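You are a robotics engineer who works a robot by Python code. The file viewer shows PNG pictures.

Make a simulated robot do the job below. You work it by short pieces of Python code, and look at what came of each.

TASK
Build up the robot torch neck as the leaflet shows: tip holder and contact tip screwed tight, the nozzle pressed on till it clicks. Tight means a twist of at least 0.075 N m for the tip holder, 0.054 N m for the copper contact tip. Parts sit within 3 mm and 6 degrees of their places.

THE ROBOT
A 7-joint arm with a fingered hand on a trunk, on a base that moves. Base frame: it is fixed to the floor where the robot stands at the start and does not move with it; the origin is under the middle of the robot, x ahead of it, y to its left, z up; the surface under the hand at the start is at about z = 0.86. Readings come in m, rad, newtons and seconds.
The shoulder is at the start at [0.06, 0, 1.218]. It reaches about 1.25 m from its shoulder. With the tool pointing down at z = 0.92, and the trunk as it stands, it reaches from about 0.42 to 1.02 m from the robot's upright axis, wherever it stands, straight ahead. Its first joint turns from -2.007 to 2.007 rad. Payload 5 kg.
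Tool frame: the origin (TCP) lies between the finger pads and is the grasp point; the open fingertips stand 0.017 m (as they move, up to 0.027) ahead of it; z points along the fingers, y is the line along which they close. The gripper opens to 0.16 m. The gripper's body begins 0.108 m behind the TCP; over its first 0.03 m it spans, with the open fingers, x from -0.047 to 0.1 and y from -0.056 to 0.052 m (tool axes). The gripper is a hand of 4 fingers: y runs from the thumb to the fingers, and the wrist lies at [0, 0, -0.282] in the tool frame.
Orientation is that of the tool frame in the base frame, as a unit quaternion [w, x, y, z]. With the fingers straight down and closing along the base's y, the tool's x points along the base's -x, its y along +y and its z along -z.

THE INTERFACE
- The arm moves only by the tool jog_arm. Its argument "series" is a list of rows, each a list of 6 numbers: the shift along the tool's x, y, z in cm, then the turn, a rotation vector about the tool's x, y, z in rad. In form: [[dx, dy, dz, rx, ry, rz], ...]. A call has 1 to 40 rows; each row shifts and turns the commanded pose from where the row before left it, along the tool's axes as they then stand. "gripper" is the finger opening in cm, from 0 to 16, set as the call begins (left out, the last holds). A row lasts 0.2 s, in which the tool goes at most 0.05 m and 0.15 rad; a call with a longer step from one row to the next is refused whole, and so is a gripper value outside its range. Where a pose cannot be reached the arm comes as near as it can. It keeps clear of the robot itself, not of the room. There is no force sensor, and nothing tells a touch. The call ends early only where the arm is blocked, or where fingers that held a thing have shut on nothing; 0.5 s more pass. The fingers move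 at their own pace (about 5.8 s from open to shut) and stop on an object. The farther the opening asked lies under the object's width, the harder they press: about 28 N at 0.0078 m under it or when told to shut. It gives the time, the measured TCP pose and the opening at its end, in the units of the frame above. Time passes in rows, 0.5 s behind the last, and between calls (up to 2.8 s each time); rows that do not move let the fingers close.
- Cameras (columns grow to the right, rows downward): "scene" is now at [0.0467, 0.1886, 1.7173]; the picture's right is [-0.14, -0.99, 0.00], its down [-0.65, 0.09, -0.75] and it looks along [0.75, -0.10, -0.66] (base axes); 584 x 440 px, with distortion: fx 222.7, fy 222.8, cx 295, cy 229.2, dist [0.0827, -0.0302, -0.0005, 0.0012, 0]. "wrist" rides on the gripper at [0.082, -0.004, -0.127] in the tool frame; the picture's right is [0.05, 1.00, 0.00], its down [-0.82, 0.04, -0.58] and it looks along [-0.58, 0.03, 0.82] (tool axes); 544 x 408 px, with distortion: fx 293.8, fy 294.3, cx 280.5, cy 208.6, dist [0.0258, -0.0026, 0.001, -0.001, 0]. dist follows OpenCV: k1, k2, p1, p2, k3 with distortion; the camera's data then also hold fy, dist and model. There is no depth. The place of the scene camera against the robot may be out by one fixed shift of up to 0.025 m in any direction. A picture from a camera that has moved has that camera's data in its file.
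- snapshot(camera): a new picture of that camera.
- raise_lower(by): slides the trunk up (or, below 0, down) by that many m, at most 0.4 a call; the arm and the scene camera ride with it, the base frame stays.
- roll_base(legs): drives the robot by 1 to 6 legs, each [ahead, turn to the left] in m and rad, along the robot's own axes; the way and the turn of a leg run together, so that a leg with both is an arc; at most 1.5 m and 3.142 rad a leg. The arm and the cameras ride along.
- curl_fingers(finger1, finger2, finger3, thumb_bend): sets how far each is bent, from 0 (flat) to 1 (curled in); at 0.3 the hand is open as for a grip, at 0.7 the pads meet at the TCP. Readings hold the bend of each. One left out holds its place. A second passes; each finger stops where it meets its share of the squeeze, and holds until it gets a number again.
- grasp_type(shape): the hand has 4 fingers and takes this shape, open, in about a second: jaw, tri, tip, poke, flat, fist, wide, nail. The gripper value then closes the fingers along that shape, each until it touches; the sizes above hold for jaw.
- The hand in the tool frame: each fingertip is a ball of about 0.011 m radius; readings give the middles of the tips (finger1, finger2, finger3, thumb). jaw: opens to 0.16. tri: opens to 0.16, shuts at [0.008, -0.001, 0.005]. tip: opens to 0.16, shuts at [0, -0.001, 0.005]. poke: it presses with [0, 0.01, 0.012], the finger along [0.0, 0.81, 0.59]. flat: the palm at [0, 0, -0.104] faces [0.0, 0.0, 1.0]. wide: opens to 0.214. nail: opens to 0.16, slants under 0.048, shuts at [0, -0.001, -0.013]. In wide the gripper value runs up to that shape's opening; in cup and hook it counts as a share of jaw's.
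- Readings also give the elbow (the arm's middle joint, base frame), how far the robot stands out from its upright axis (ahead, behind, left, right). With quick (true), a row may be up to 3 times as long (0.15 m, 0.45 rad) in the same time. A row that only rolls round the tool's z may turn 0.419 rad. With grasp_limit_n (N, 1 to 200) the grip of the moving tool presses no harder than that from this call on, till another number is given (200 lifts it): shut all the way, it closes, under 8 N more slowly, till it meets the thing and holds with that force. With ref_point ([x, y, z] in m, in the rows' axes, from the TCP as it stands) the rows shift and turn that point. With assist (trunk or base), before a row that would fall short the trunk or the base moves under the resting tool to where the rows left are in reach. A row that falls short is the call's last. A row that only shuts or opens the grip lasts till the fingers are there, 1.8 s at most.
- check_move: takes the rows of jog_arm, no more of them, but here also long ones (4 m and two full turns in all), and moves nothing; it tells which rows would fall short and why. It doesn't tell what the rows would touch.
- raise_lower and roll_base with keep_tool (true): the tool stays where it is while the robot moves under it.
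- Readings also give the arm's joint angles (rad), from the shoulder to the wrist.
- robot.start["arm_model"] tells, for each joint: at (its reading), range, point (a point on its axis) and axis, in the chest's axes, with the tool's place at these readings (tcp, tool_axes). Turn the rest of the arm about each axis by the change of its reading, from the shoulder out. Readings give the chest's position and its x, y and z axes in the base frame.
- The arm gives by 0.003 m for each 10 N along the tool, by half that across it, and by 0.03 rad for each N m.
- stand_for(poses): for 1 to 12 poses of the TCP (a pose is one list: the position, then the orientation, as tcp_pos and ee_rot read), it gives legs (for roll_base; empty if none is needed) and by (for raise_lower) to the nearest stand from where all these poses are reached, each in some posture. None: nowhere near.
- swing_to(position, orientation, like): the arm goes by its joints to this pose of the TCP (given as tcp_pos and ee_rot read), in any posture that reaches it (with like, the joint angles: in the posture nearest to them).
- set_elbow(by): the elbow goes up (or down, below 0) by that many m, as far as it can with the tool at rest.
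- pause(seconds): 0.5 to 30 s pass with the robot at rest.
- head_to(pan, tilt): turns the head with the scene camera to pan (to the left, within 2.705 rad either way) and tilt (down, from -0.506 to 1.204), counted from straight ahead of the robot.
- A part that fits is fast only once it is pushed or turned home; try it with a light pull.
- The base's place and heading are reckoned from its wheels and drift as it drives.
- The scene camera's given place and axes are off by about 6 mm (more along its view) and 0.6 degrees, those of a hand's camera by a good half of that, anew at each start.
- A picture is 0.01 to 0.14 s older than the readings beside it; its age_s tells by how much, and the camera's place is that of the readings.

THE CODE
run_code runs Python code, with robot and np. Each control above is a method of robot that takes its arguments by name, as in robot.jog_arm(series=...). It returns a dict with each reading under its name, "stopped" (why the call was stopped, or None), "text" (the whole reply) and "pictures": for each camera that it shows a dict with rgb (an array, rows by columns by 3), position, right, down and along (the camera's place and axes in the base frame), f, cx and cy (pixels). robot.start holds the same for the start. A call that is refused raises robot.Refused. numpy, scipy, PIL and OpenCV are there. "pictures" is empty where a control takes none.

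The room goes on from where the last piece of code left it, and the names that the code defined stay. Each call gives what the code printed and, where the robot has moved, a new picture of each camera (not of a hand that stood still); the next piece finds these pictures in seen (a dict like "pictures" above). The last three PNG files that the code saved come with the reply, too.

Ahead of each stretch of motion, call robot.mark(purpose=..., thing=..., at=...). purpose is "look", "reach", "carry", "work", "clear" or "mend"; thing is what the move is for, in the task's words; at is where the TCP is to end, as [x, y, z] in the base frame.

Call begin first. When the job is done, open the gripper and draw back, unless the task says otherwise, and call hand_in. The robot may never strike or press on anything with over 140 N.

Request:
begin()

```text
The code runs in /workdir/runs/start0.
time: 0.0
tcp_pos: [0.63, 0.1052, 1.145]
ee_rot: [0.0, 0.0, 1.0, 0.0]
width: 0.1599
shape: jaw
bend: [0.3, 0.3, 0.3, 0.3]
fingertips: [[0.0297, 0.0898, 0.0068], [0.0, 0.0905, 0.0073], [-0.0299, 0.0903, 0.0073], [-0.0002, -0.0922, 0.0039]]
joint angles: [0.073, 0.321, 0.304, 1.937, -0.12, 0.901, -1.279]
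elbow: [0.2578, -0.0021, 1.6775]
trunk travel left (down, up): [-0.573, 0.417]
robot x, y, heading: [0.0049, -0.0004, -0.001]
stands out: [0.693, 0.31, 0.35, 0.35]
chest position: [-0.0005, 0.0002, 1.2177]
chest axes: [[1.0, 0.0, -0.0001], [0.0, 1.0, -0.0001], [0.0001, 0.0001, 1.0]]
head pan, tilt: [-0.138, 0.716]
at 0 s; pictures: scene, wrist
```

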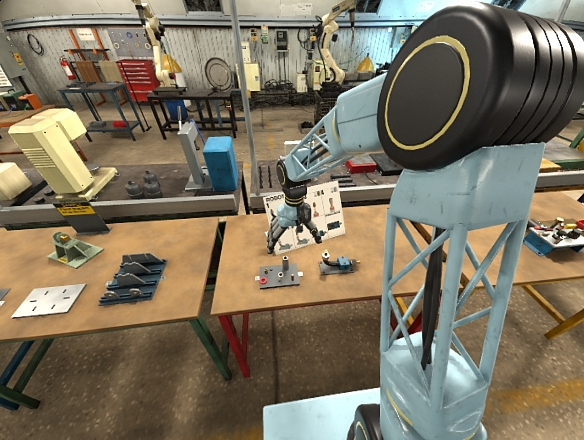

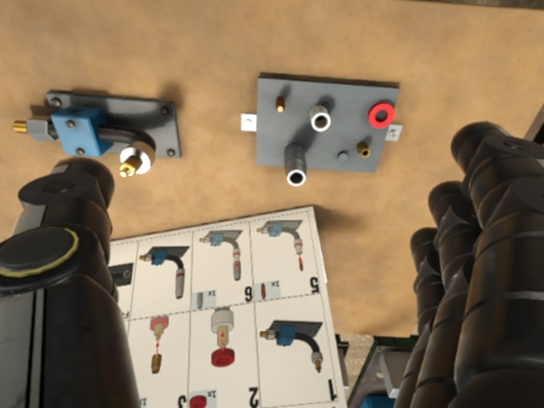

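```python
from PIL import Image
import cv2
print(robot.start.keys())
print(robot.start['arm_model'])
P=robot.start['pictures']
for k,v in P.items():
    print(k,{a:b for a,b in v.items() if a!='rgb'})
def save(img,name,box=None,s=3,rot=False):
    im=Image.fromarray(np.asarray(img).astype(np.uint8))
    if box: im=im.crop(box)
    im=im.resize((int(im.width*s),int(im.height*s)),Image.BICUBIC)
    if rot: im=im.rotate(180)
    im.save(name)
save(P['wrist']['rgb'],'a.png',(90,190,370,408),4,True)
save(P['wrist']['rgb'],'b.png',(0,50,430,210),3.5)
save(P['scene']['rgb'],'c.png',(230,160,390,310),7)
```

```text
dict_keys(['stopped', 'text', 'time', 'tcp_pos', 'ee_rot', 'width', 'shape', 'bend', 'fingertips', 'joint angles', 'elbow', 'trunk travel left (down, up)', 'robot x, y, heading', 'stands out', 'chest position', 'chest axes', 'head pan, tilt', 'pictures', 'arm_model'])
{'at': [0.07295, 0.32044, 0.30316, 1.93784, -0.12113, 0.90042, -1.27968], 'range': [[-1.95477, 1.95477], [-0.31416, 2.70526], [-2.56563, 2.56563], [0.03491, 2.56563], [-2.86234, 2.86234], [-2.00713, 2.00713], [-3.00197, 3.00197]], 'point': [[0.0599, -0.0001, -0.0999], [0.0599, -0.0001, 0.0001], [0.107, -0.0036, 0.1422], [0.2567, -0.0016, 0.4609], [0.3944, 0.0342, 0.4029], [0.6297, 0.1045, 0.2082], [0.6297, 0.1045, 0.1382]], 'axis': [[0.0001, 0.0001, -1.0], [0.0729, 0.9973, 0.0001], [0.3141, -0.023, 0.9491], [-0.213, 0.9725, 0.0941], [0.7508, 0.2245, -0.6212], [-0.287, 0.9579, -0.0006], [0.0003, -0.0005, -1.0]], 'slides': [False, False, False, False, False, False, False], 'tcp': [0.6298, 0.1044, -0.0735], 'tool_axes': [[-1.0, 0.0, -0.0003], [0.0, 1.0, -0.0005], [0.0003, -0.0005, -1.0]]}
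scene {'position': array([0.0467, 0.1886, 1.7173]), 'right': array([-1.373e-01, -9.905e-01,  1.000e-04]), 'down': array([-0.6499,  0.09  , -0.7547]), 'along': array([ 0.7475, -0.1037, -0.6561]), 'f': 222.7, 'cx': 295.0, 'cy': 229.2, 'fy': 222.8, 'dist': array([ 0.0827, -0.0302, -0.0005,  0.0012,  0.    ]), 'model': 'radial', 'age_s': 0.029}
wrist {'position': array([0.5471, 0.1014, 1.2711]), 'right': array([-0.0524,  0.9987, -0.0012]), 'down': array([0.8157, 0.0435, 0.5769]), 'along': array([ 0.5762,  0.0293, -0.8168]), 'f': 293.8, 'cx': 280.5, 'cy': 208.6, 'fy': 294.3, 'dist': array([ 0.0258, -0.0026,  0.001 , -0.001 ,  0.    ]), 'model': 'radial', 'age_s': 0.021}
at 0 s; pictures: a.png, b.png, c.png
```

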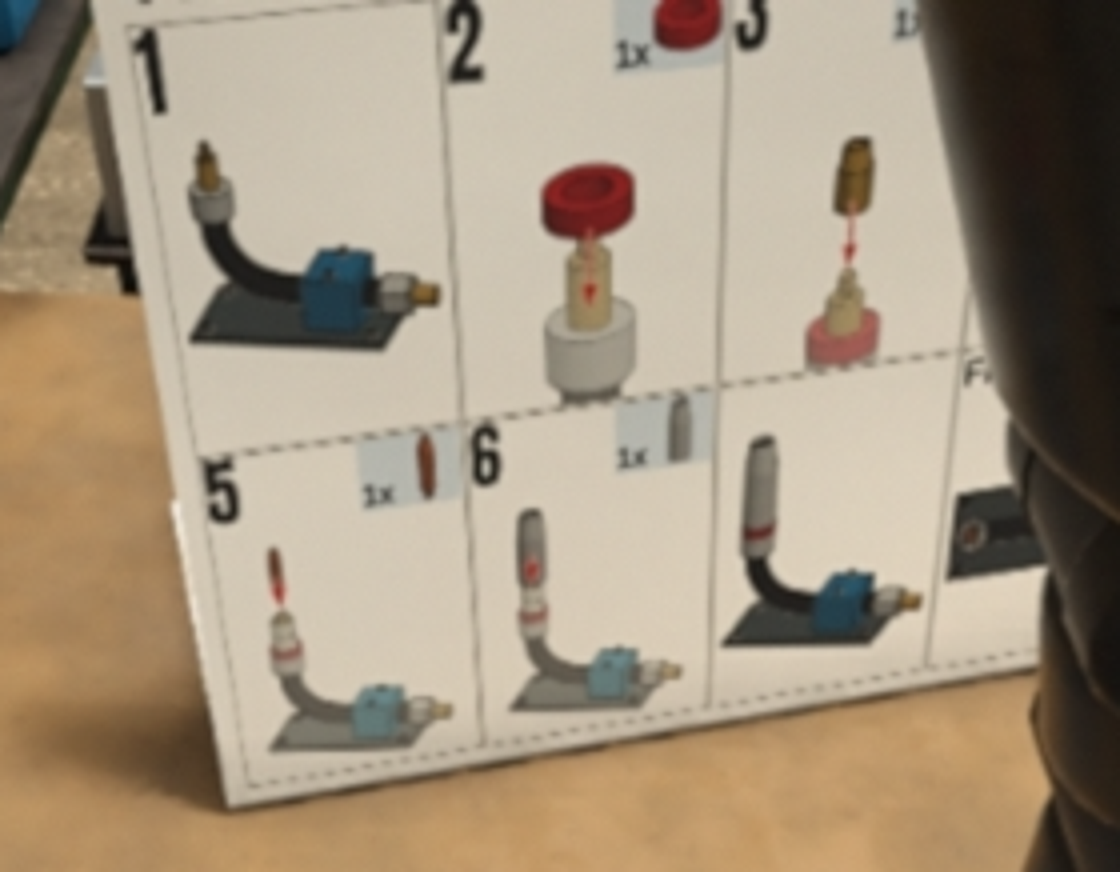

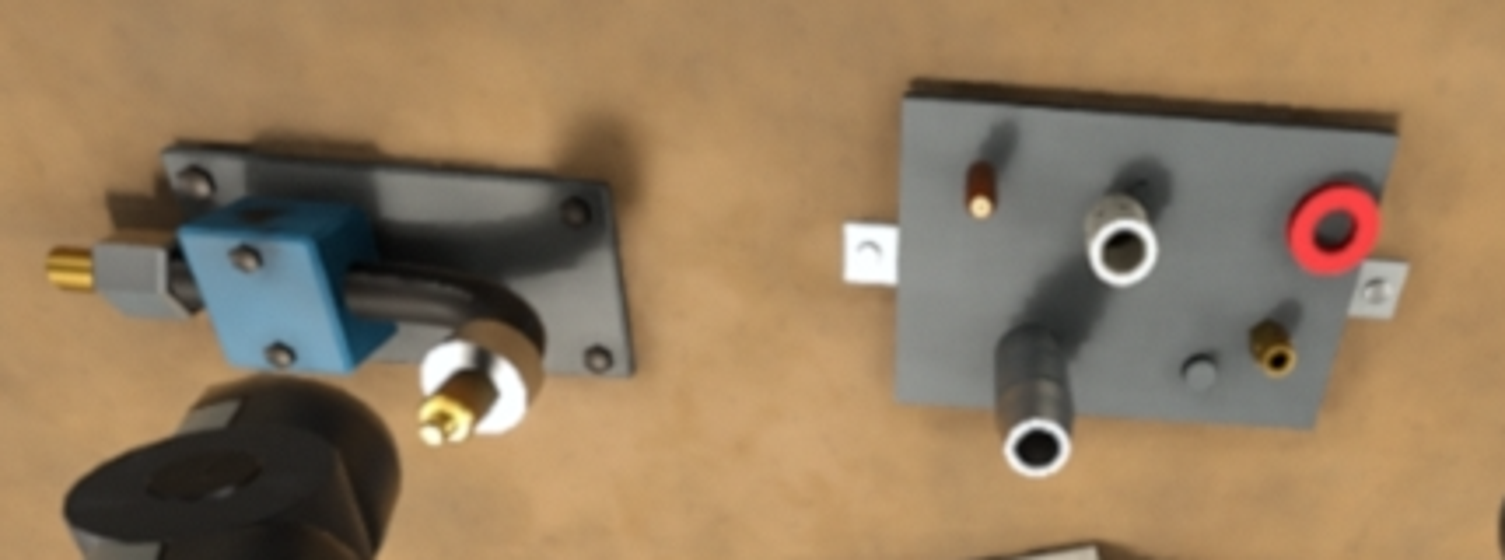

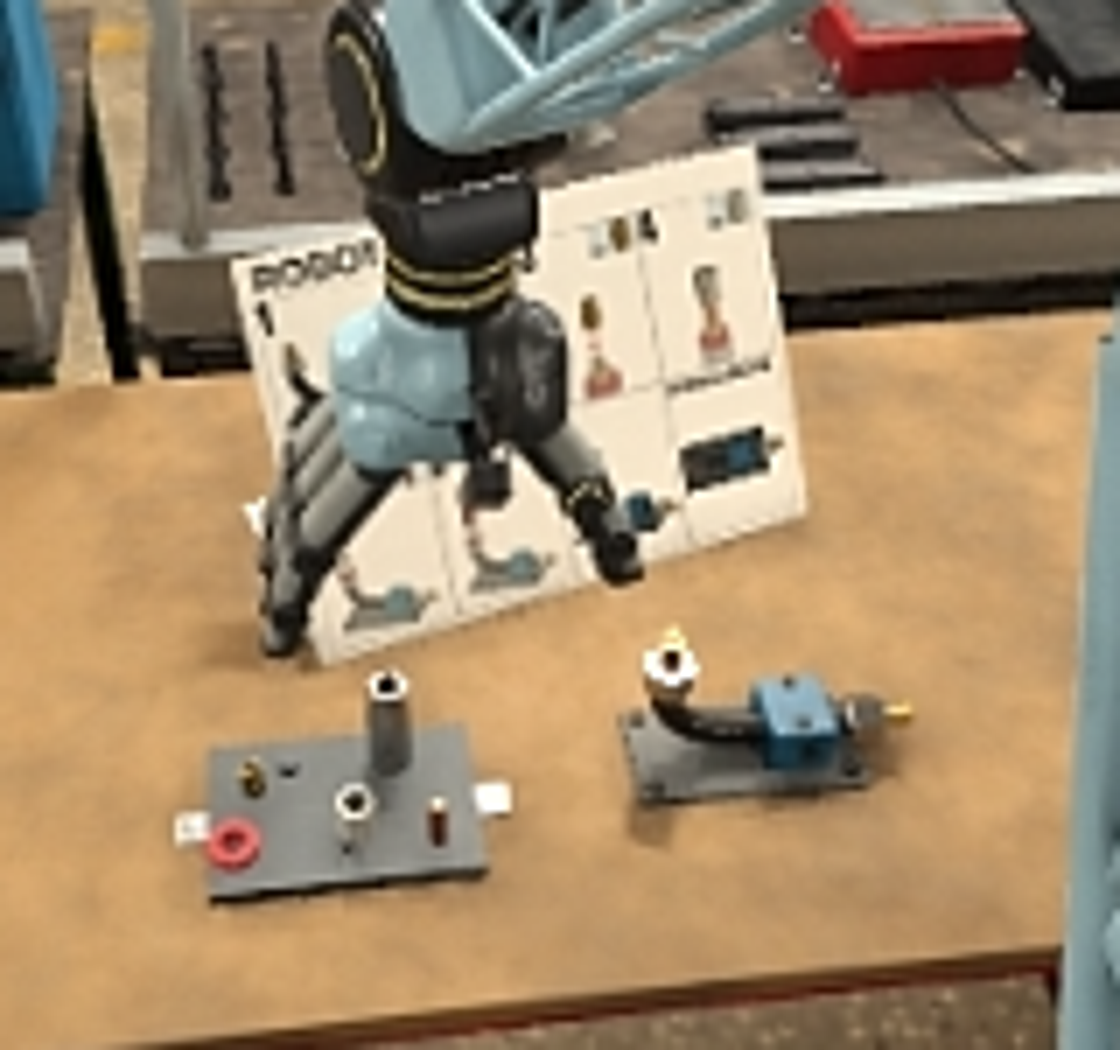

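```python
from scipy.spatial.transform import Rotation as Rot
def K(c): return np.array([[c['f'],0,c['cx']],[0,c.get('fy',c['f']),c['cy']],[0,0,1.]])
def Rc(c):
    M=np.array([c['right'],c['down'],c['along']],float)
    u,s,vt=np.linalg.svd(M); return u@vt
def ray(c,uv):
    p=cv2.undistortPoints(np.array([[uv]],float),K(c),np.array(c['dist'],float))[0,0]
    d=Rc(c).T@np.array([p[0],p[1],1.]); return np.array(c['position'],float),d/np.linalg.norm(d)
def onz(c,uv,z):
    o,d=ray(c,uv); return o+d*(z-o[2])/d[2]
def proj(c,X):
    X=np.atleast_2d(np.array(X,float)); Y=(X-c['position'])@Rc(c).T
    return cv2.projectPoints(Y,np.zeros(3),np.zeros(3),K(c),np.array(c['dist'],float))[0][:,0]
def tri(obs):
    A=np.zeros((3,3));b=np.zeros(3)
    for c,uv in obs:
        o,d=ray(c,uv);M=np.eye(3)-np.outer(d,d);A+=M;b+=M@o
    X=np.linalg.solve(A,b)
    return X,[np.round(proj(c,X)[0]-uv,2) for c,uv in obs]
np.set_printoptions(precision=4,suppress=True)
W0=P['wrist'];S0=P['scene']
w=lambda x,y:(x/3.5-0.5,50+y/3.5-0.5)
s=lambda x,y:(230+x/7-0.5,160+y/7-0.5)
pts={'ring':(w(1333,229),s(234,841)),'nozzle top':(w(1037,447),s(387,684)),'diff top':(w(1122,250),s(354,802)),'tip top':(w(981,207),s(438,804)),'holder top':(w(1277,359),s(251,771)),
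'neck top':(w(436,430),s(673,634)),'tabL':(w(1378,291),s(191,828)),'tabR':(w(870,253),s(492,798)),'tray c1':(w(905,97),s(487,869)),'tray c2':(w(1397,133),s(209,899)),'tray c3':(w(1315,428),s(210,749)),'tray c4':(w(896,402),s(467,725)),
'bolt1':(w(245,257),s(803,721)),'bolt2':(w(281,354),s(789,682))}
for k,(a,b) in pts.items():
    print(k,*tri([(W0,a),(S0,b)]), onz(W0,a,0.87))
```

```text
ring [0.6658 0.2427 0.8871] [array([3.46, 2.99]), array([1.11, 0.75])] [0.6673 0.2432 0.87  ]
nozzle top [0.7271 0.1351 0.9525] [array([4.52, 2.75]), array([1.33, 0.56])] [0.7692 0.1364 0.87  ]
diff top [0.6698 0.1631 0.9089] [array([4.8 , 2.66]), array([1.44, 0.53])] [0.6796 0.1625 0.87  ]
tip top [0.6513 0.1116 0.9241] [array([5.06, 1.53]), array([1.39, 0.15])] [0.6659 0.1062 0.87  ]
holder top [0.7157 0.2304 0.8934] [array([2.71, 2.71]), array([0.9 , 0.71])] [0.7221 0.2335 0.87  ]
neck top [ 0.682  -0.0327  1.0295] [array([ 2.64, -2.16]), array([ 0.4 , -0.57])] [ 0.775  -0.1262  0.87  ]
tabL [0.6953 0.273  0.8675] [array([2.42, 2.51]), array([0.82, 0.69])] [0.6909 0.2675 0.87  ]
tabR [0.6803 0.0718 0.8878] [array([5.05, 0.62]), array([ 1.44, -0.11])] [0.6861 0.0634 0.87  ]
tray c1 [0.6252 0.0841 0.8889] [array([5.05, 0.89]), array([ 1.39, -0.06])] [0.6284 0.0768 0.87  ]
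tray c2 [0.6332 0.2606 0.8759] [array([3.22, 2.69]), array([1.02, 0.67])] [0.6314 0.2578 0.87  ]
tray c3 [0.7557 0.2597 0.8729] [array([1.85, 2.33]), array([0.65, 0.67])] [0.7534 0.2571 0.87  ]
tray c4 [0.7409 0.0808 0.8907] [array([3.86, 0.79]), array([1.17, 0.03])] [0.7505 0.0738 0.87  ]
bolt1 [ 0.6691 -0.1211  0.9502] [array([ 2.07, -1.49]), array([ 0.33, -0.48])] [ 0.7019 -0.1802  0.87  ]
bolt2 [ 0.7016 -0.1215  0.9506] [array([ 1.49, -1.27]), array([ 0.24, -0.4 ])] [ 0.7426 -0.1803  0.87  ]
at 0 s; pictures: none, as the robot has not moved
```

```python
def avg(cam,n=4):
    L=[robot.snapshot(camera=cam) for _ in range(n)]
    c=dict(L[-1]['pictures'][cam]); c['rgb']=np.mean([l['pictures'][cam]['rgb'].astype(float) for l in L],0)
    return c,L[-1]
c,r=avg('wrist',6)
print(r['text'])
print(c['position'],c['right'],c['along'])
W0=c
save(c['rgb'],'a.png',(330,90,410,170),12)
save(c['rgb'],'b.png',(260,90,350,195),10)
save(c['rgb'],'c.png',(95,115,175,195),12)
```

```text
taken
[0.5471 0.1014 1.2711] [-0.0524  0.9987 -0.0012] [ 0.5762  0.0293 -0.8168]
at 0 s; pictures: a.png, b.png, c.png
```

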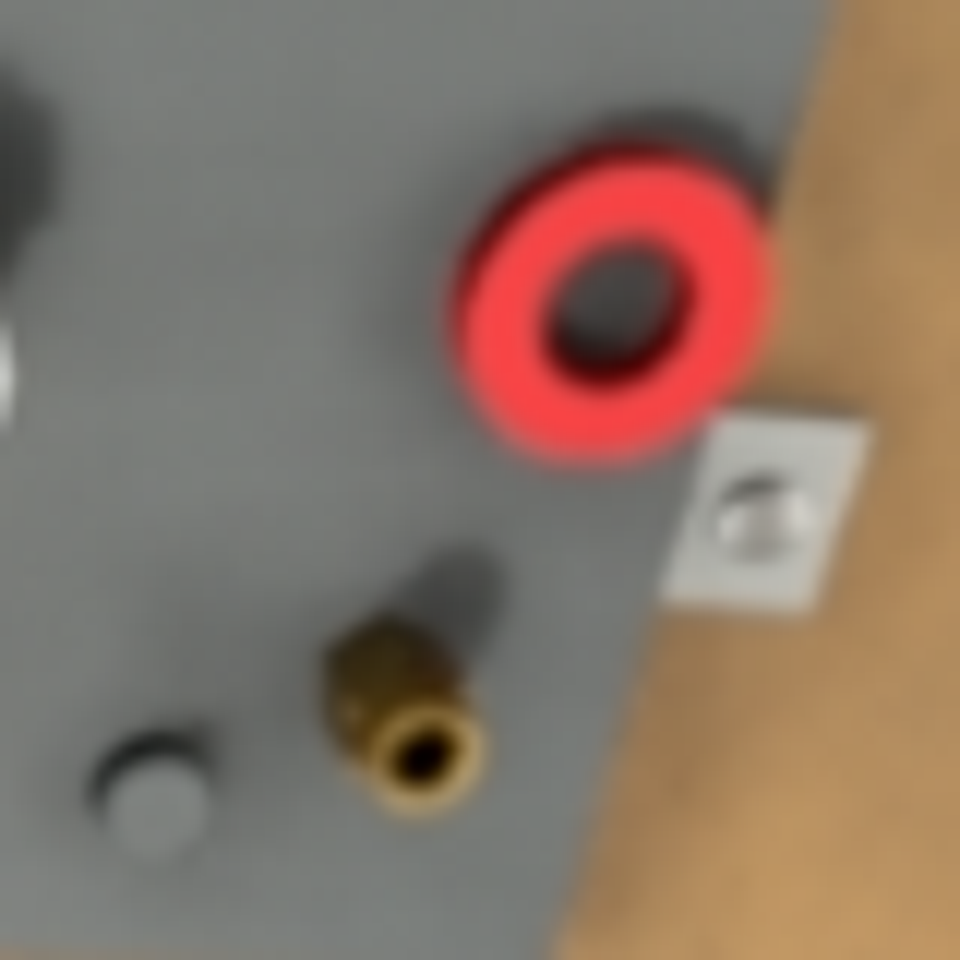

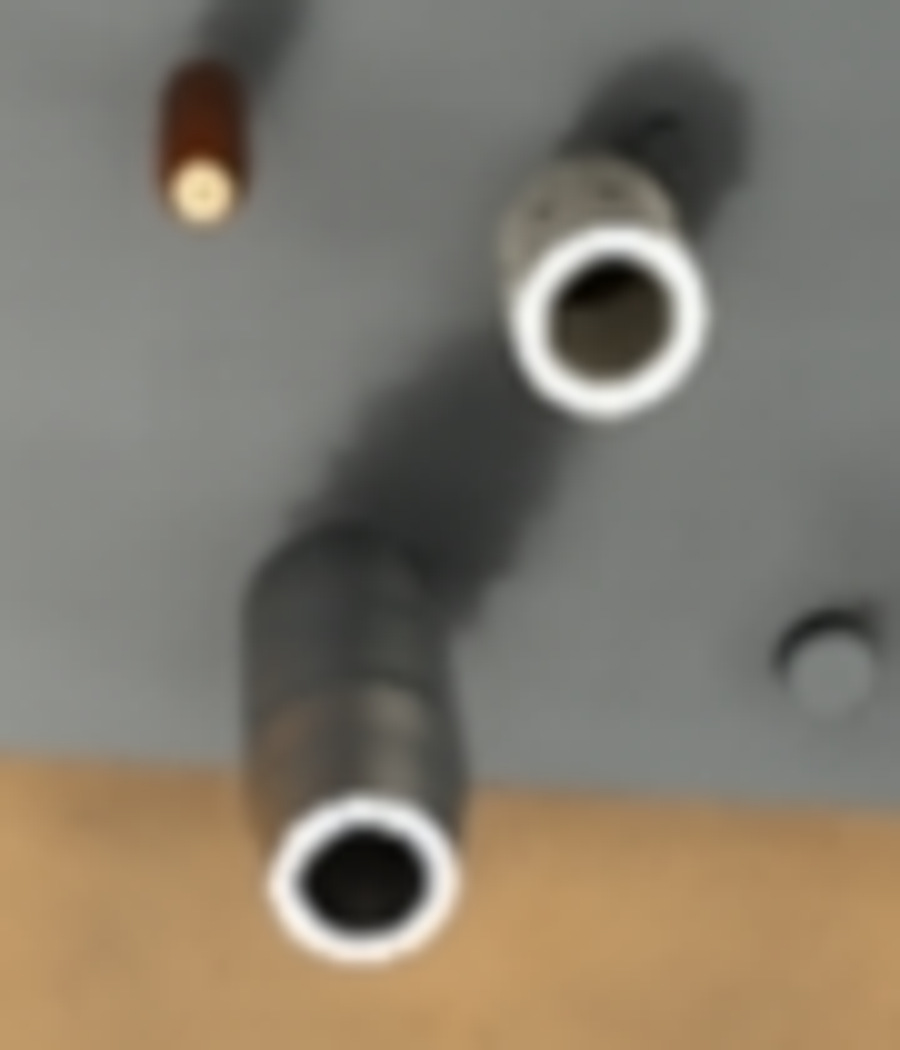

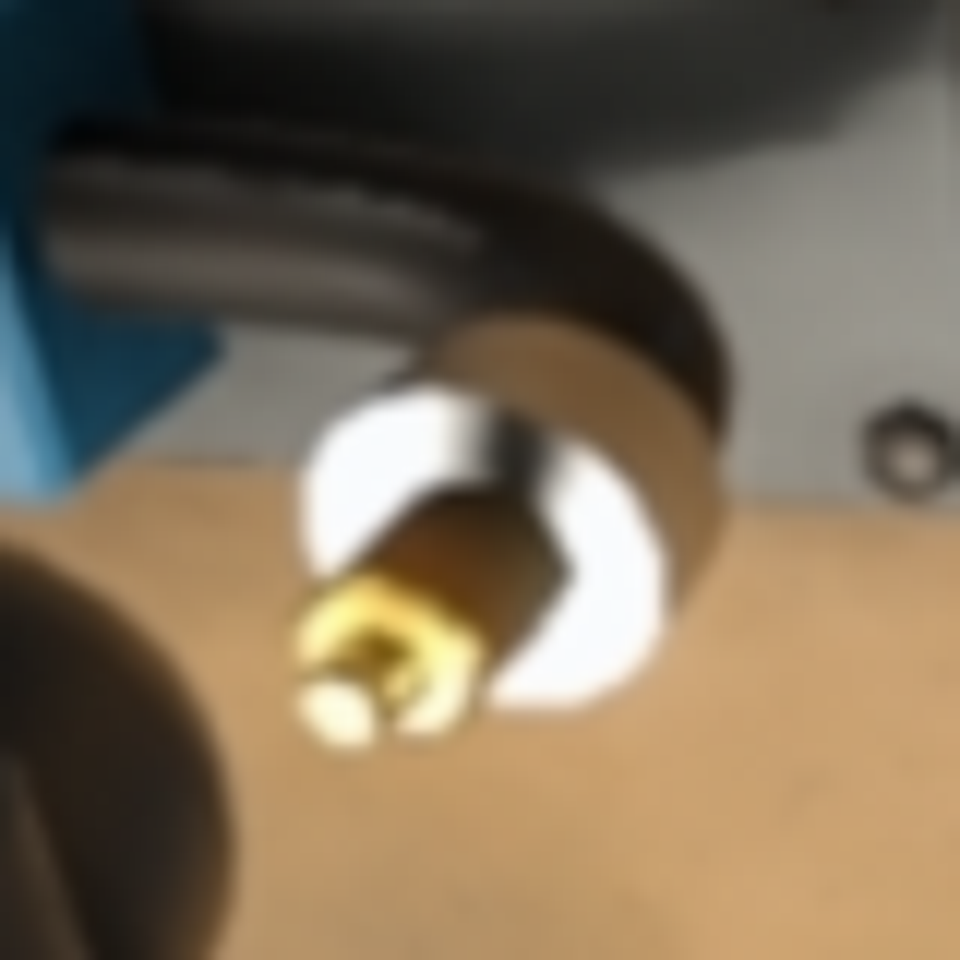

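```python
import pickle
def q2R(q): return Rot.from_quat([q[1],q[2],q[3],q[0]]).as_matrix()
R0=q2R([0,0,1,0])
def Rdown(a): return R0@Rot.from_rotvec([0,0,a]).as_matrix()   # a: turn about tool z (clockwise from above)
ST={'p':np.array(robot.start['tcp_pos'],float),'R':R0.copy(),'last':robot.start}
V=[]  # views
def keep(tag,n=4):
    c,_=avg('wrist',n); r=ST['last']
    c['tcp']=np.array(r['tcp_pos'],float); c['R']=q2R(r['ee_rot']); c['tips']=np.array(r['fingertips']); c['tag']=tag; c['width']=r['width']; c['q']=r['joint angles']; c['cmd_p']=ST['p'].copy(); c['cmd_R']=ST['R'].copy()
    V.append(c); print('view',len(V)-1,tag); return c
def show(r):
    Rm=q2R(r['ee_rot'])
    print('t',r['time'],'tcp',np.array(r['tcp_pos']),'cmd',ST['p'],'err mm',np.round((np.array(r['tcp_pos'])-ST['p'])*1e3,1),'rot err',Rot.from_matrix(Rm@ST['R'].T).as_rotvec(),'w',r['width'],'stop',r['stopped'])
    print('  tips',r['fingertips'][1],r['fingertips'][3],'q',r['joint angles'])
def rows_for(poses):
    p,R=ST['p'],ST['R'];rows=[]
    for pp,RR in poses:
        rows.append([float(x) for x in np.r_[R.T@(pp-p)*100,Rot.from_matrix(R.T@RR).as_rotvec()]]);p,R=pp,RR
    return rows
def run(poses,**kw):
    r=robot.jog_arm(series=rows_for(poses),**kw)
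    ST['p'],ST['R']=poses[-1][0].copy(),poses[-1][1].copy(); ST['last']=r
    show(r); return r
def line(p1,R1=None,v=0.03,wv=0.1,p0=None,Ra=None,n=None):
    p0=ST['p'] if p0 is None else np.array(p0,float); Ra=ST['R'] if Ra is None else Ra
    p1=np.array(p1,float); R1=Ra if R1 is None else R1
    rv=Rot.from_matrix(Ra.T@R1).as_rotvec()
    if n is None: n=max(1,int(np.ceil(1.5*max(np.linalg.norm(p1-p0)/v,np.linalg.norm(rv)/wv))))
    t=np.arange(1,n+1)/n; s=3*t**2-2*t**3
    return [(p0+(p1-p0)*k,Ra@Rot.from_rotvec(rv*k).as_matrix()) for k in s]
keep('start',6)
robot.mark(purpose='reach',thing='red insulating ring',at=[0.667,0.243,0.888])
r=robot.grasp_type(shape='tip'); ST['last']=r; show(r)
r=run(line([0.655,0.20,1.03]),gripper=9)
c=keep('way to ring')
save(c['rgb'],'a.png',None,2.5)
```

```text
view 0 start
t 0.9 tcp [0.63   0.1052 1.145 ] cmd [0.63   0.1052 1.145 ] err mm [0. 0. 0.] rot err [0. 0. 0.] w 0.1599 stop None
  tips [0.0, 0.0905, 0.0073] [-0.0001, -0.0931, 0.004] q [0.073, 0.321, 0.304, 1.937, -0.12, 0.901, -1.279]
t 3.0 tcp [0.6549 0.2007 1.0265] cmd [0.655 0.2   1.03 ] err mm [-0.1  0.7 -3.5] rot err [-0.002  0.     0.   ] w 0.089 stop None
  tips [-0.0001, 0.054, 0.0063] [-0.0001, -0.0579, 0.004] q [-0.106, 0.546, 0.279, 1.888, -0.216, 0.738, -1.063]
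view 1 way to ring
at 3 s; pictures: scene, wrist, a.png
```

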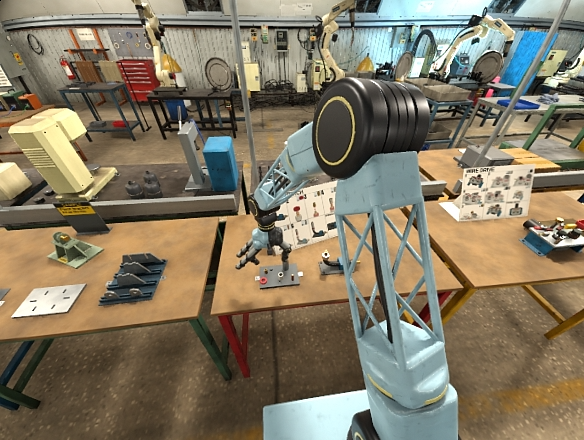

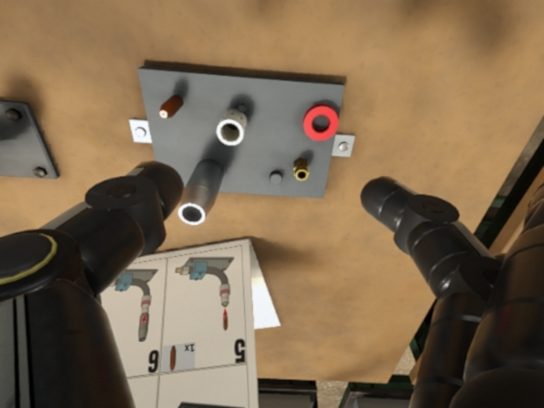

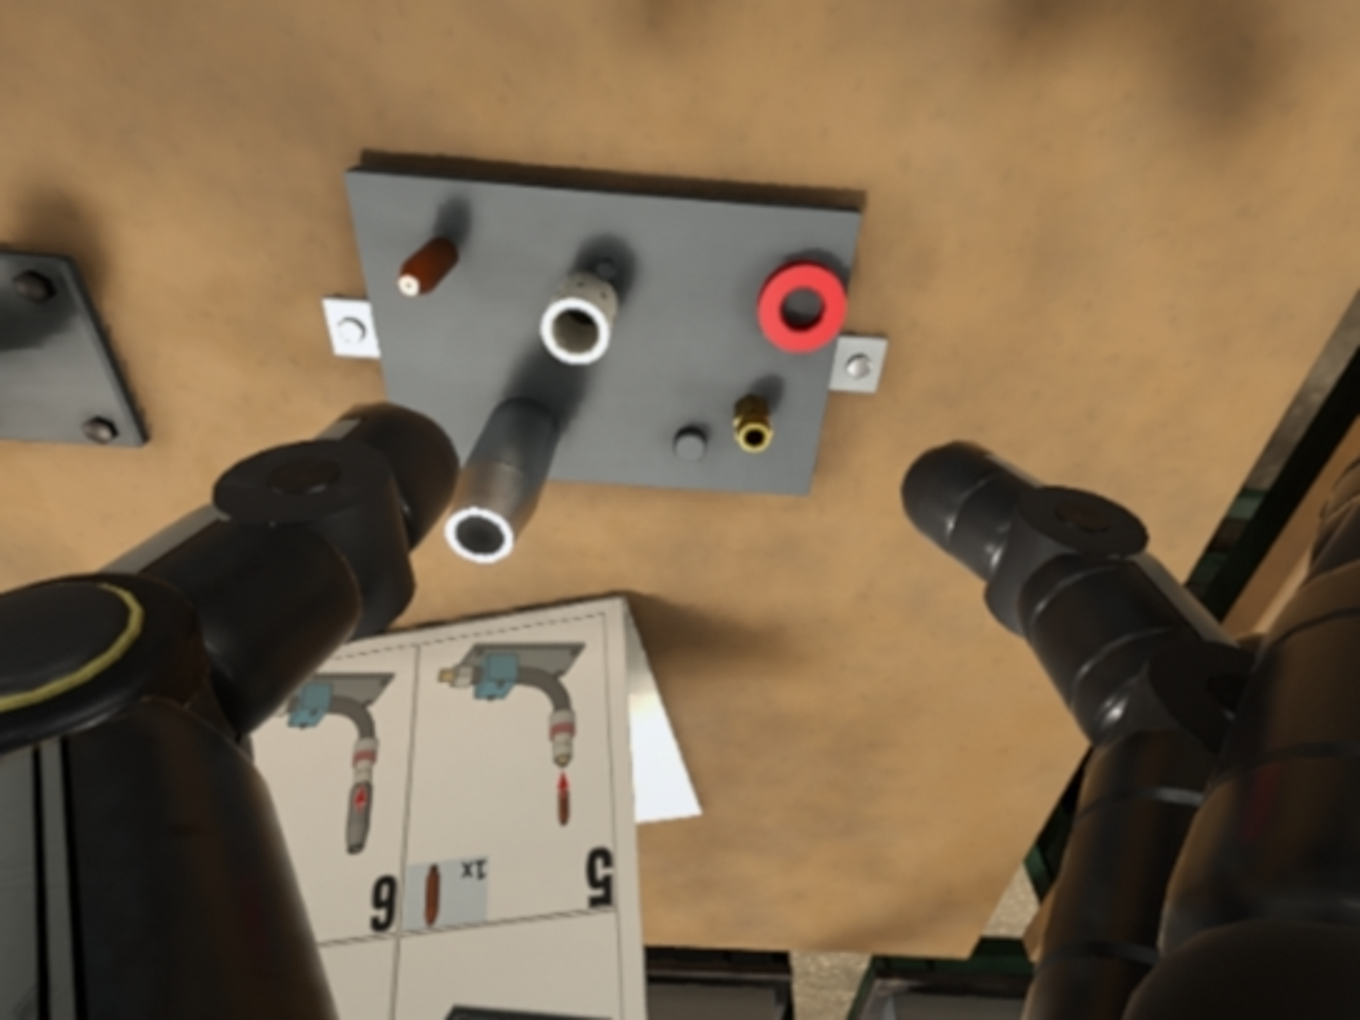

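```python
c0=V[0]
CAM_R=Rc(c0)@R0   # rows: camera axes in tool frame
CAM_T=R0.T@(c0['position']-c0['tcp'])
print(CAM_R,CAM_T)
def toolpose(c):
    R=Rc(c).T@CAM_R; return c['position']-R@CAM_T,R
p,R=toolpose(V[1]);print(p,Rot.from_matrix(R@R0.T).as_rotvec())
c=keep('way to ring, settled')
p,R=toolpose(c);print(p,Rot.from_matrix(R@R0.T).as_rotvec())
r=robot.snapshot(camera='wrist');print({k:v for k,v in r.items() if k!='pictures'})
save(c['rgb'],'a.png',(260,70,370,210),8)
save(c['rgb'],'b.png',(120,55,270,235),7)
s1,_=avg('scene',6)
save(s1['rgb'],'c.png',(255,170,355,260),11)
```

```text
[[ 0.0524  0.9986  0.0012]
 [-0.8157  0.0435 -0.5769]
 [-0.5762  0.0293  0.8168]] [ 0.0829 -0.0038 -0.1261]
[0.6558 0.1992 1.0295] [-0.0011 -0.001  -0.0006]
view 2 way to ring, settled
[0.6558 0.1992 1.0295] [-0.0011 -0.001  -0.0006]
{'stopped': None, 'text': 'taken', 'taken': ''}
at 3 s; pictures: a.png, b.png, c.png
```

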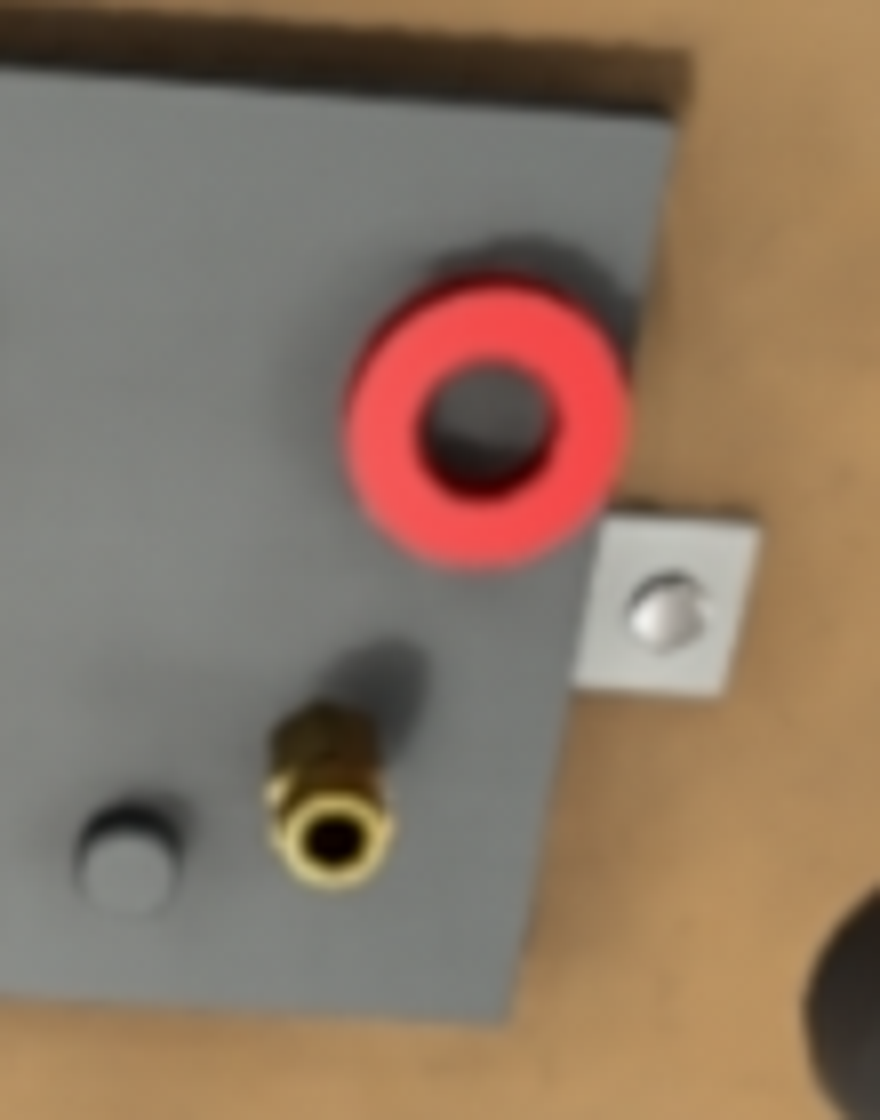

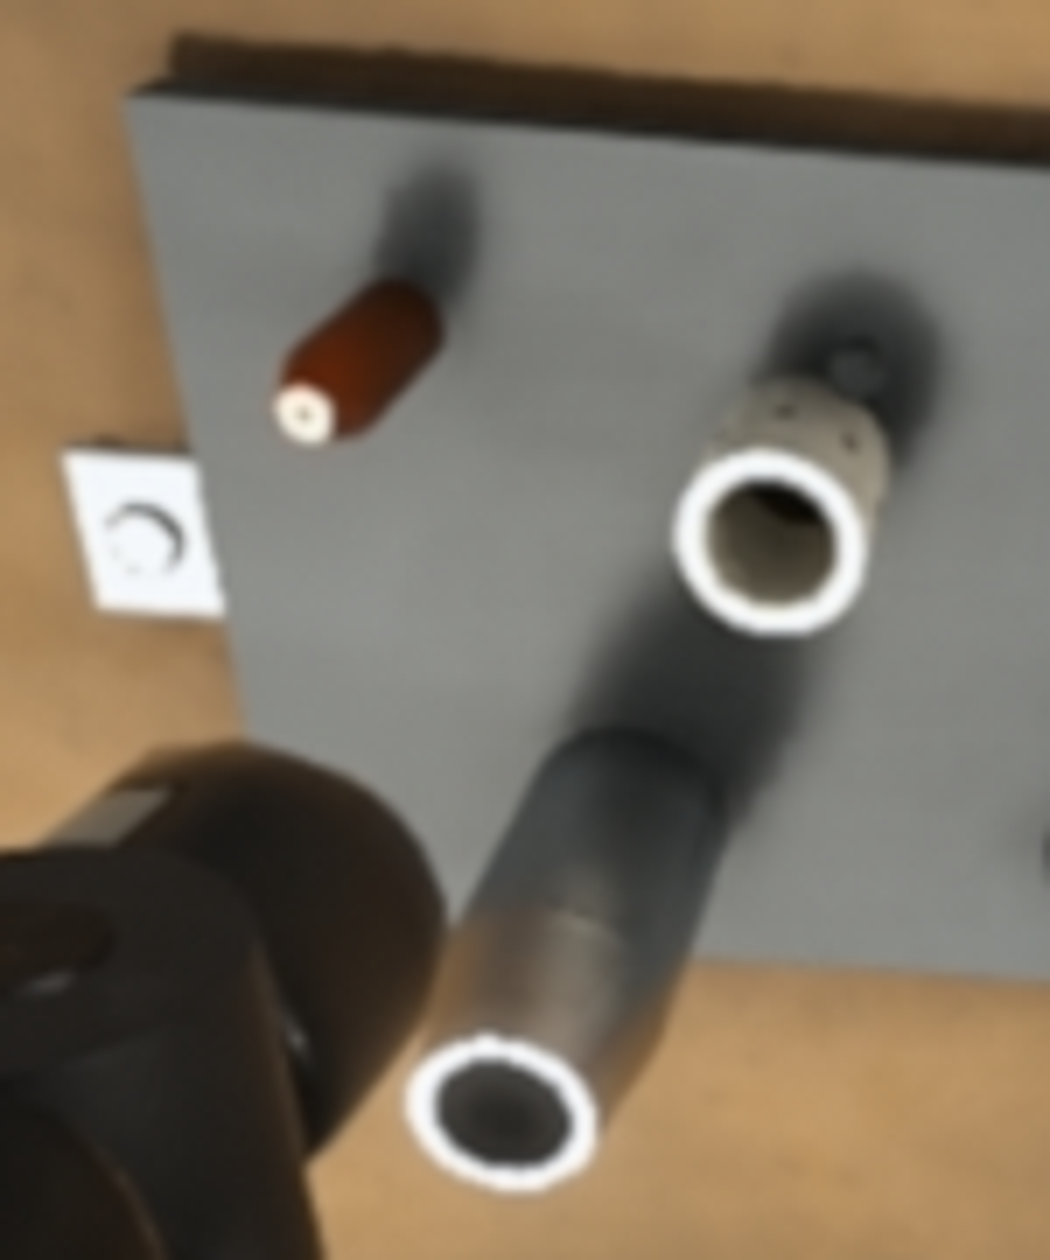

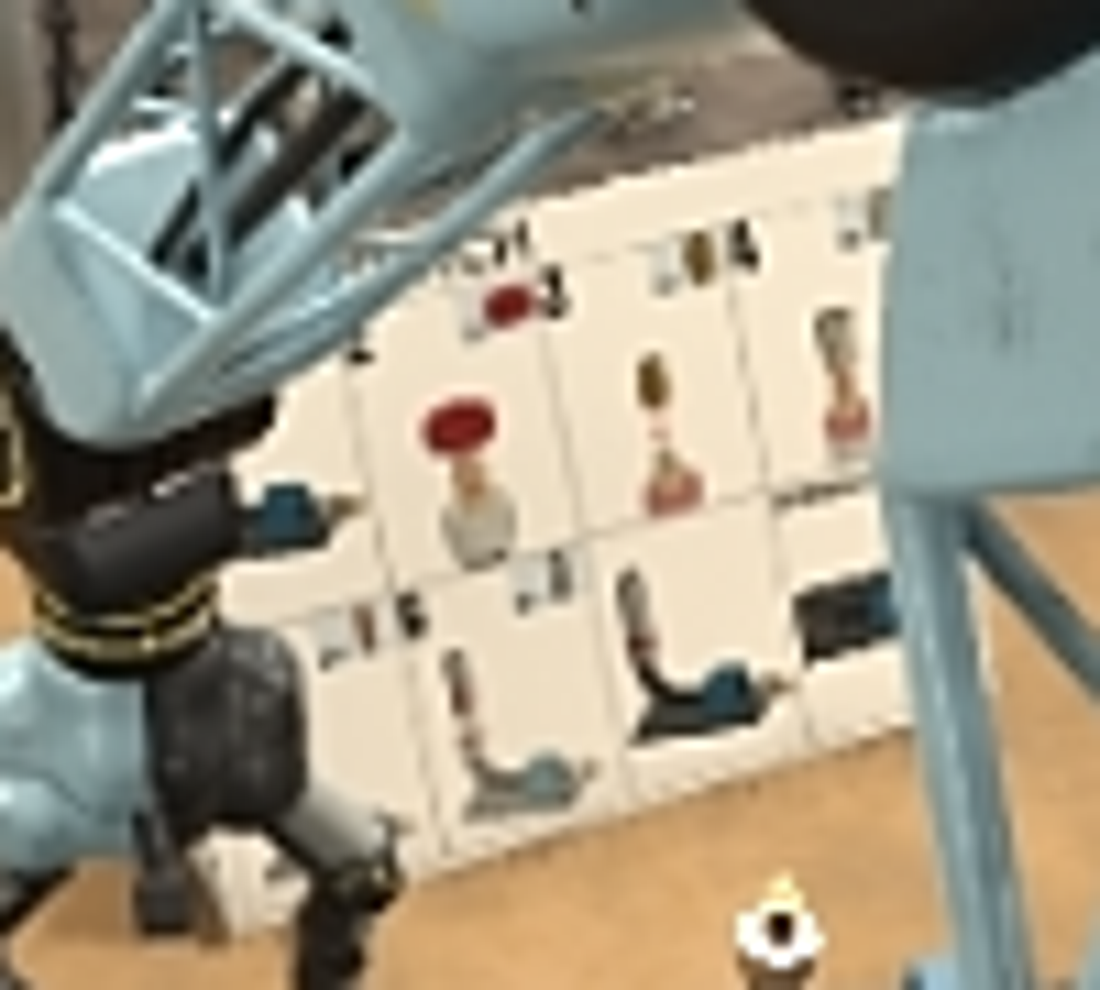

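```python
from scipy.ndimage import map_coordinates, gaussian_filter
from scipy.optimize import least_squares
V.pop(1)
def Z(box,s): return lambda x,y:(box[0]+x/s-0.5,box[1]+y/s-0.5)
a0=Z((330,90),12);b0=Z((260,90),10);a1=Z((260,70),8);b1=Z((120,55),7);f1=Z((0,0),2.5)
pts={'ring':(a0(620,310),a1(487,428)),'holder':(a0(424,758),a1(334,839)),'peg':(a0(157,808),a1(128,870)),'tipc':(b0(203,192),b1(304,413)),'diff':(b0(609,322),b1(771,542)),'noz':(b0(364,881),b1(503,1114)),
'tabL1':(a0(875,422),a1(762,522)),'tabL2':(a0(815,612),a1(724,696)),'tabR1':(w(843,222),b1(62,451)),'tabR2':(w(844,283),b1(96,608)),'c1':(w(905,97),b1(127,95)),'c2':(w(1397,133),a1(676,124)),'c3':(w(1315,428),a1(509,1025)),'nb1':(w(576,212),f1(33,286)),'nb2':(w(598,357),f1(100,429))}
for k,(a,b) in pts.items():
    print(k,*tri([(V[0],a),(V[1],b)]))
def circ(C,r,t,n=None):
    if n is None: e1,e2=np.array([1.,0,0]),np.array([0,1.,0])
    else:
        n=np.array(n,float)/np.linalg.norm(n); e1=np.cross([0,1.,0],n);e1/=np.linalg.norm(e1);e2=np.cross(n,e1)
    return np.array(C)+r*(np.cos(t)[:,None]*e1+np.sin(t)[:,None]*e2)
def edges(c,C,r,chan,pol,t=None,w=2.5,thr=4,n=None):
    # pol=+1: value rises going outward
    if t is None: t=np.linspace(0,2*np.pi,48,endpoint=False)
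    I=chan(c['rgb'].astype(float)); U=proj(c,circ(C,r,t,n)); T=proj(c,circ(C,r,t+1e-3,n))-U
    N=np.c_[T[:,1],-T[:,0]];N/=np.linalg.norm(N,axis=1)[:,None]
    N*=np.sign(np.sum(N*(U-proj(c,C)),1))[:,None]
    s=np.arange(-w,w+.01,.1);out=[]
    for u,nn in zip(U,N):
        f=lambda d:map_coordinates(I,[u[1]+(s+d)*nn[1],u[0]+(s+d)*nn[0]],order=1)
        g=pol*(f(.7)-f(-.7))/1.4; i=np.argmax(g)
        if g[i]<thr or i==0 or i==len(s)-1: continue
        m=(g>0.6*g[i])&(abs(s-s[i])<1.5); ww=(g-0.6*g[i])[m]
        out.append(u+nn*np.sum(s[m]*ww)/ww.sum())
    return np.array(out)
def onzs(c,U,z):
    p=cv2.undistortPoints(np.array(U,float).reshape(-1,1,2),K(c),np.array(c['dist'],float))[:,0]
    d=np.c_[p,np.ones(len(p))]@Rc(c); o=c['position']; return o+d*((z-o[2])/d[:,2])[:,None]
def fitcirc(obs,C,r,fixz=False,fixr=False):
    def res(x):
        z=C[2] if fixz else x[2]; rr=r if fixr else x[3]
        return np.concatenate([(np.linalg.norm(onzs(c,U,z)[:,:2]-x[:2],axis=1)-rr)*294/np.linalg.norm(c['position']-C) for c,U in obs])
    s=least_squares(res,np.r_[C,r],loss='soft_l1',f_scale=0.3,x_scale=1e-3)
    x=s.x.copy()
    if fixz:x[2]=C[2]
    if fixr:x[3]=r
    return x[:3],x[3],np.std(s.fun)
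gray=lambda I:I@np.array([.3,.59,.11]); red=lambda I:I[...,0]; redness=lambda I:I[...,0]-I[...,1]; blue=lambda I:I[...,2]
def track(views,C,r,chan,pol,it=3,fixz=False,fixr=False,**kw):
    C=np.array(C,float)
    for i in range(it):
        obs=[(c,edges(c,C,r,chan,pol,**kw)) for c in views]
        obs=[o for o in obs if len(o[1])>2]
        C,r,e=fitcirc(obs,C,r,fixz,fixr)
    return C,r,e,obs
for k,r_,ch,pol in [('ring',.017,redness,-1),('ring',.0085,red,1),('holder',.006,red,-1),('holder',.0035,red,1),('tipc',.0035,blue,-1),('diff',.012,blue,-1),('diff',.008,blue,1),('noz',.011,blue,-1),('noz',.008,blue,1)]:
    C=tri([(V[0],pts[k][0]),(V[1],pts[k][1])])[0]
    o=track(V[:2],C,r_,ch,pol);print(k,o[0],round(o[1],5),round(o[2],2),[len(x[1]) for x in o[3]])
```

```text
ring [0.6602 0.2352 0.8962] [array([0.01, 0.27]), array([-0.03, -0.38])]
holder [0.7062 0.2216 0.9088] [array([0.05, 0.15]), array([-0.07, -0.2 ])]
peg [0.7215 0.1975 0.8915] [array([0.02, 0.08]), array([-0.03, -0.11])]
tipc [0.6514 0.1057 0.9203] [array([0.01, 0.27]), array([-0.07, -0.4 ])]
diff [0.6664 0.1565 0.9132] [array([0.01, 0.14]), array([-0.03, -0.21])]
noz [0.7207 0.1289 0.9588] [array([0.03, 0.1 ]), array([-0.05, -0.14])]
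tabL1 [0.6759 0.2727 0.8798] [array([0.  , 0.03]), array([-0.01, -0.05])]
tabL2 [0.6981 0.272  0.881 ] [array([0.06, 0.2 ]), array([-0.08, -0.27])]
tabR1 [0.6743 0.0535 0.8726] [array([0.04, 0.46]), array([-0.14, -0.64])]
tabR2 [0.6972 0.0533 0.874 ] [array([-0.01, -0.08]), array([0.03, 0.11])]
c1 [0.6263 0.0776 0.8836] [array([-0.01,  0.58]), array([-0.11, -0.85])]
c2 [0.6304 0.2542 0.8795] [array([-0.16,  0.83]), array([ 0.14, -1.19])]
c3 [0.7438 0.2499 0.8891] [array([0.09, 0.17]), array([-0.11, -0.23])]
nb1 [ 0.6728 -0.0444  0.8823] [array([0.03, 0.2 ]), array([-0.1 , -0.29])]
nb2 [ 0.7319 -0.0464  0.8809] [array([0.09, 0.39]), array([-0.19, -0.53])]
ring [0.6614 0.2356 0.8937] 0.01598 0.3 [48, 48]
ring [0.6612 0.2355 0.8949] 0.00793 0.22 [48, 48]
holder [0.7067 0.2218 0.9086] 0.0065 0.36 [48, 48]
holder [0.7061 0.2216 0.9096] 0.00342 0.31 [48, 48]
tipc [0.6517 0.1057 0.92  ] 0.00306 0.3 [48, 48]
diff [0.6665 0.1566 0.9139] 0.01155 0.29 [48, 48]
diff [0.6664 0.1567 0.9139] 0.00786 0.27 [48, 48]
noz [0.7208 0.1289 0.9592] 0.01121 0.22 [48, 48]
noz [0.7207 0.129  0.9592] 0.00773 0.24 [48, 48]
at 3 s; pictures: none, as the robot has not moved
```

```python
robot.mark(purpose='reach',thing='red insulating ring',at=[0.661,0.2355,0.90])
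r=run(line([0.661,0.2355,0.935],v=0.02),gripper=4.4)
c=keep('above ring')
p,R=toolpose(c);print(p,Rot.from_matrix(R@R0.T).as_rotvec())
save(c['rgb'],'a.png',None,2.5)
```

```text
t 5.0 tcp [0.6612 0.2354 0.9328] cmd [0.661  0.2355 0.935 ] err mm [ 0.2 -0.1 -2.2] rot err [-0.002  0.002  0.   ] w 0.0431 stop None
  tips [0.0004, 0.0321, 0.0063] [0.0, -0.0349, 0.0038] q [-0.192, 0.707, 0.236, 1.857, -0.269, 0.611, -0.976]
view 2 above ring
[0.6623 0.2347 0.935 ] [-0.0012 -0.0016 -0.0019]
at 5 s; pictures: scene, wrist, a.png
```

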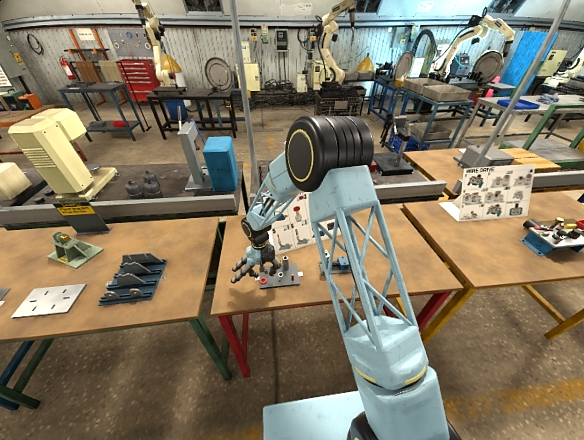

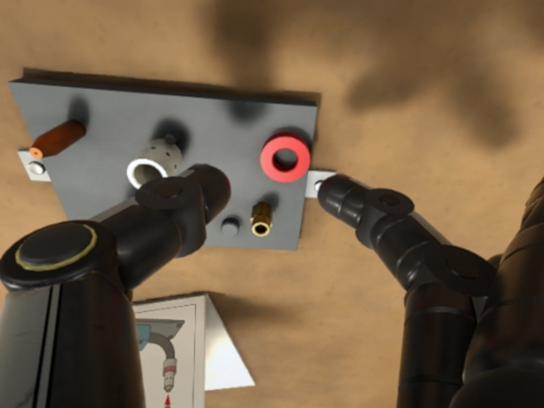

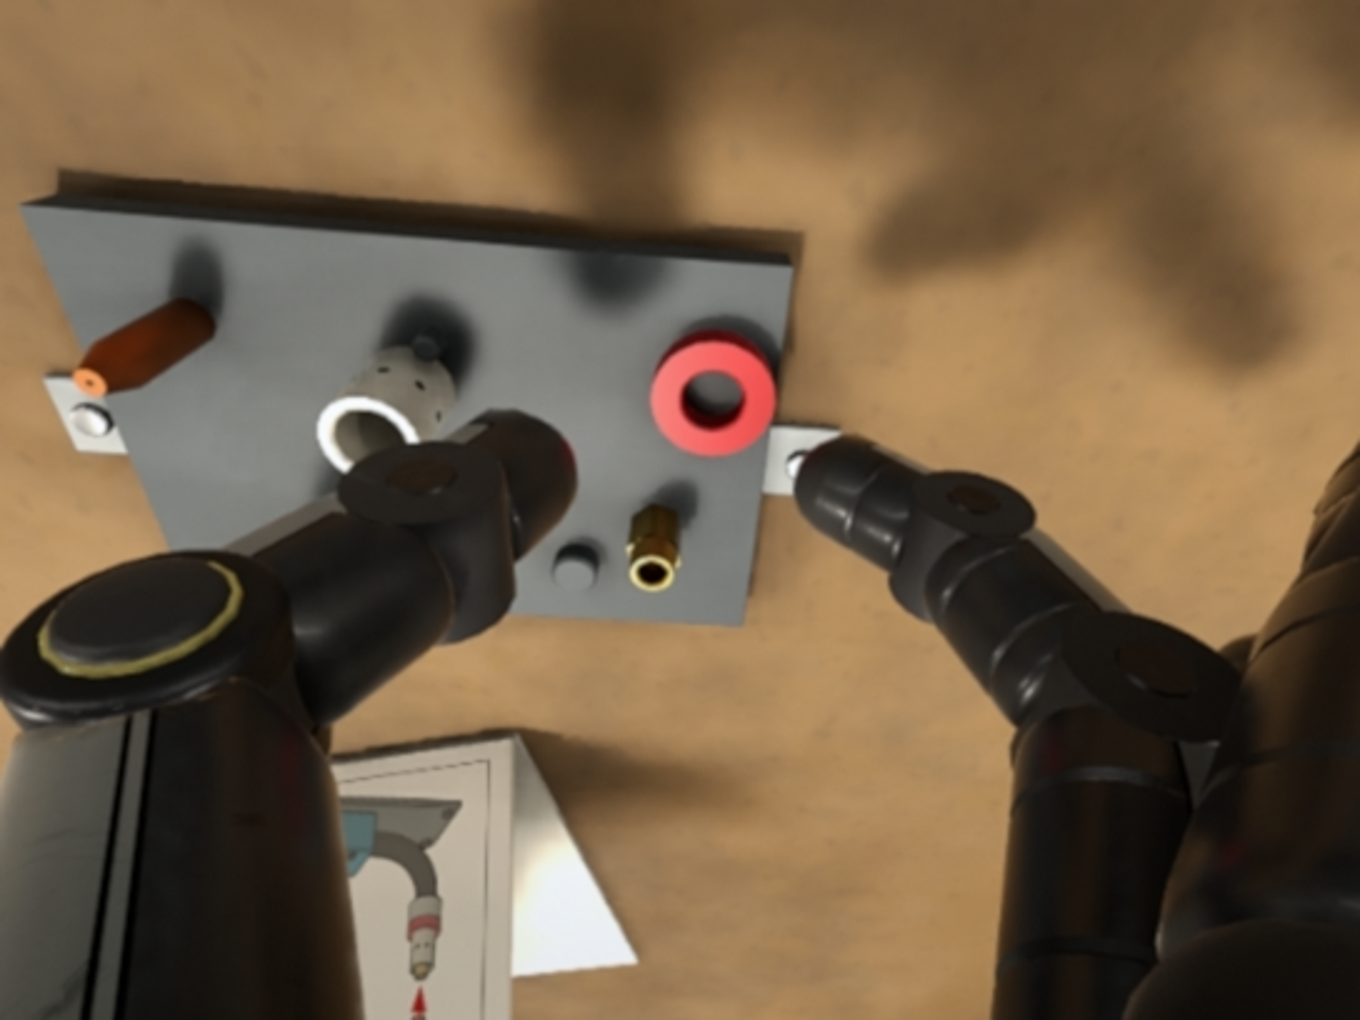

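```python
from PIL import ImageDraw
def overlay(c,box,s,curves,name,gam=1.0):
    I=255*(c['rgb']/255.)**gam
    im=Image.fromarray(I.astype(np.uint8)).crop(box);im=im.resize((int(im.width*s),int(im.height*s)),Image.BICUBIC)
    d=ImageDraw.Draw(im)
    for U,col in curves:
        for u in np.atleast_2d(U):
            x,y=(u[0]+.5-box[0])*s,(u[1]+.5-box[1])*s; d.ellipse([x-1.2,y-1.2,x+1.2,y+1.2],fill=col)
    im.save(name)
T=np.linspace(0,2*np.pi,60,endpoint=False)
def sph(c,C,r,t=T):
    d=C-c['position'];L=np.linalg.norm(d);n=d/L
    return circ(C-n*r*r/L,r*np.sqrt(1-(r/L)**2),t,n)
c=V[2];p,R=toolpose(c)
cur=[(proj(c,sph(c,p+R@c['tips'][1],.011)),'lime'),(proj(c,sph(c,p+R@c['tips'][3],.013)),'lime'),(proj(c,circ([.6612,.2355,.894],.016,T)),'cyan')]
overlay(c,(160,115,390,250),6,cur,'a.png',0.6)
c=V[1];p,R=toolpose(c)
cur=[(proj(c,sph(c,p+R@c['tips'][1],.011)),'lime'),(proj(c,sph(c,p+R@c['tips'][3],.013)),'lime')]
overlay(c,(110,140,430,240),4.5,cur,'b.png',0.6)
c=V[0];p,R=toolpose(c)
cur=[(proj(c,sph(c,p+R@c['tips'][i],.011 if i<3 else .013)),'lime') for i in range(4)]
overlay(c,(30,100,544,280),3,cur,'c.png',0.6)
```

```text
at 5 s; pictures: a.png, b.png, c.png
```

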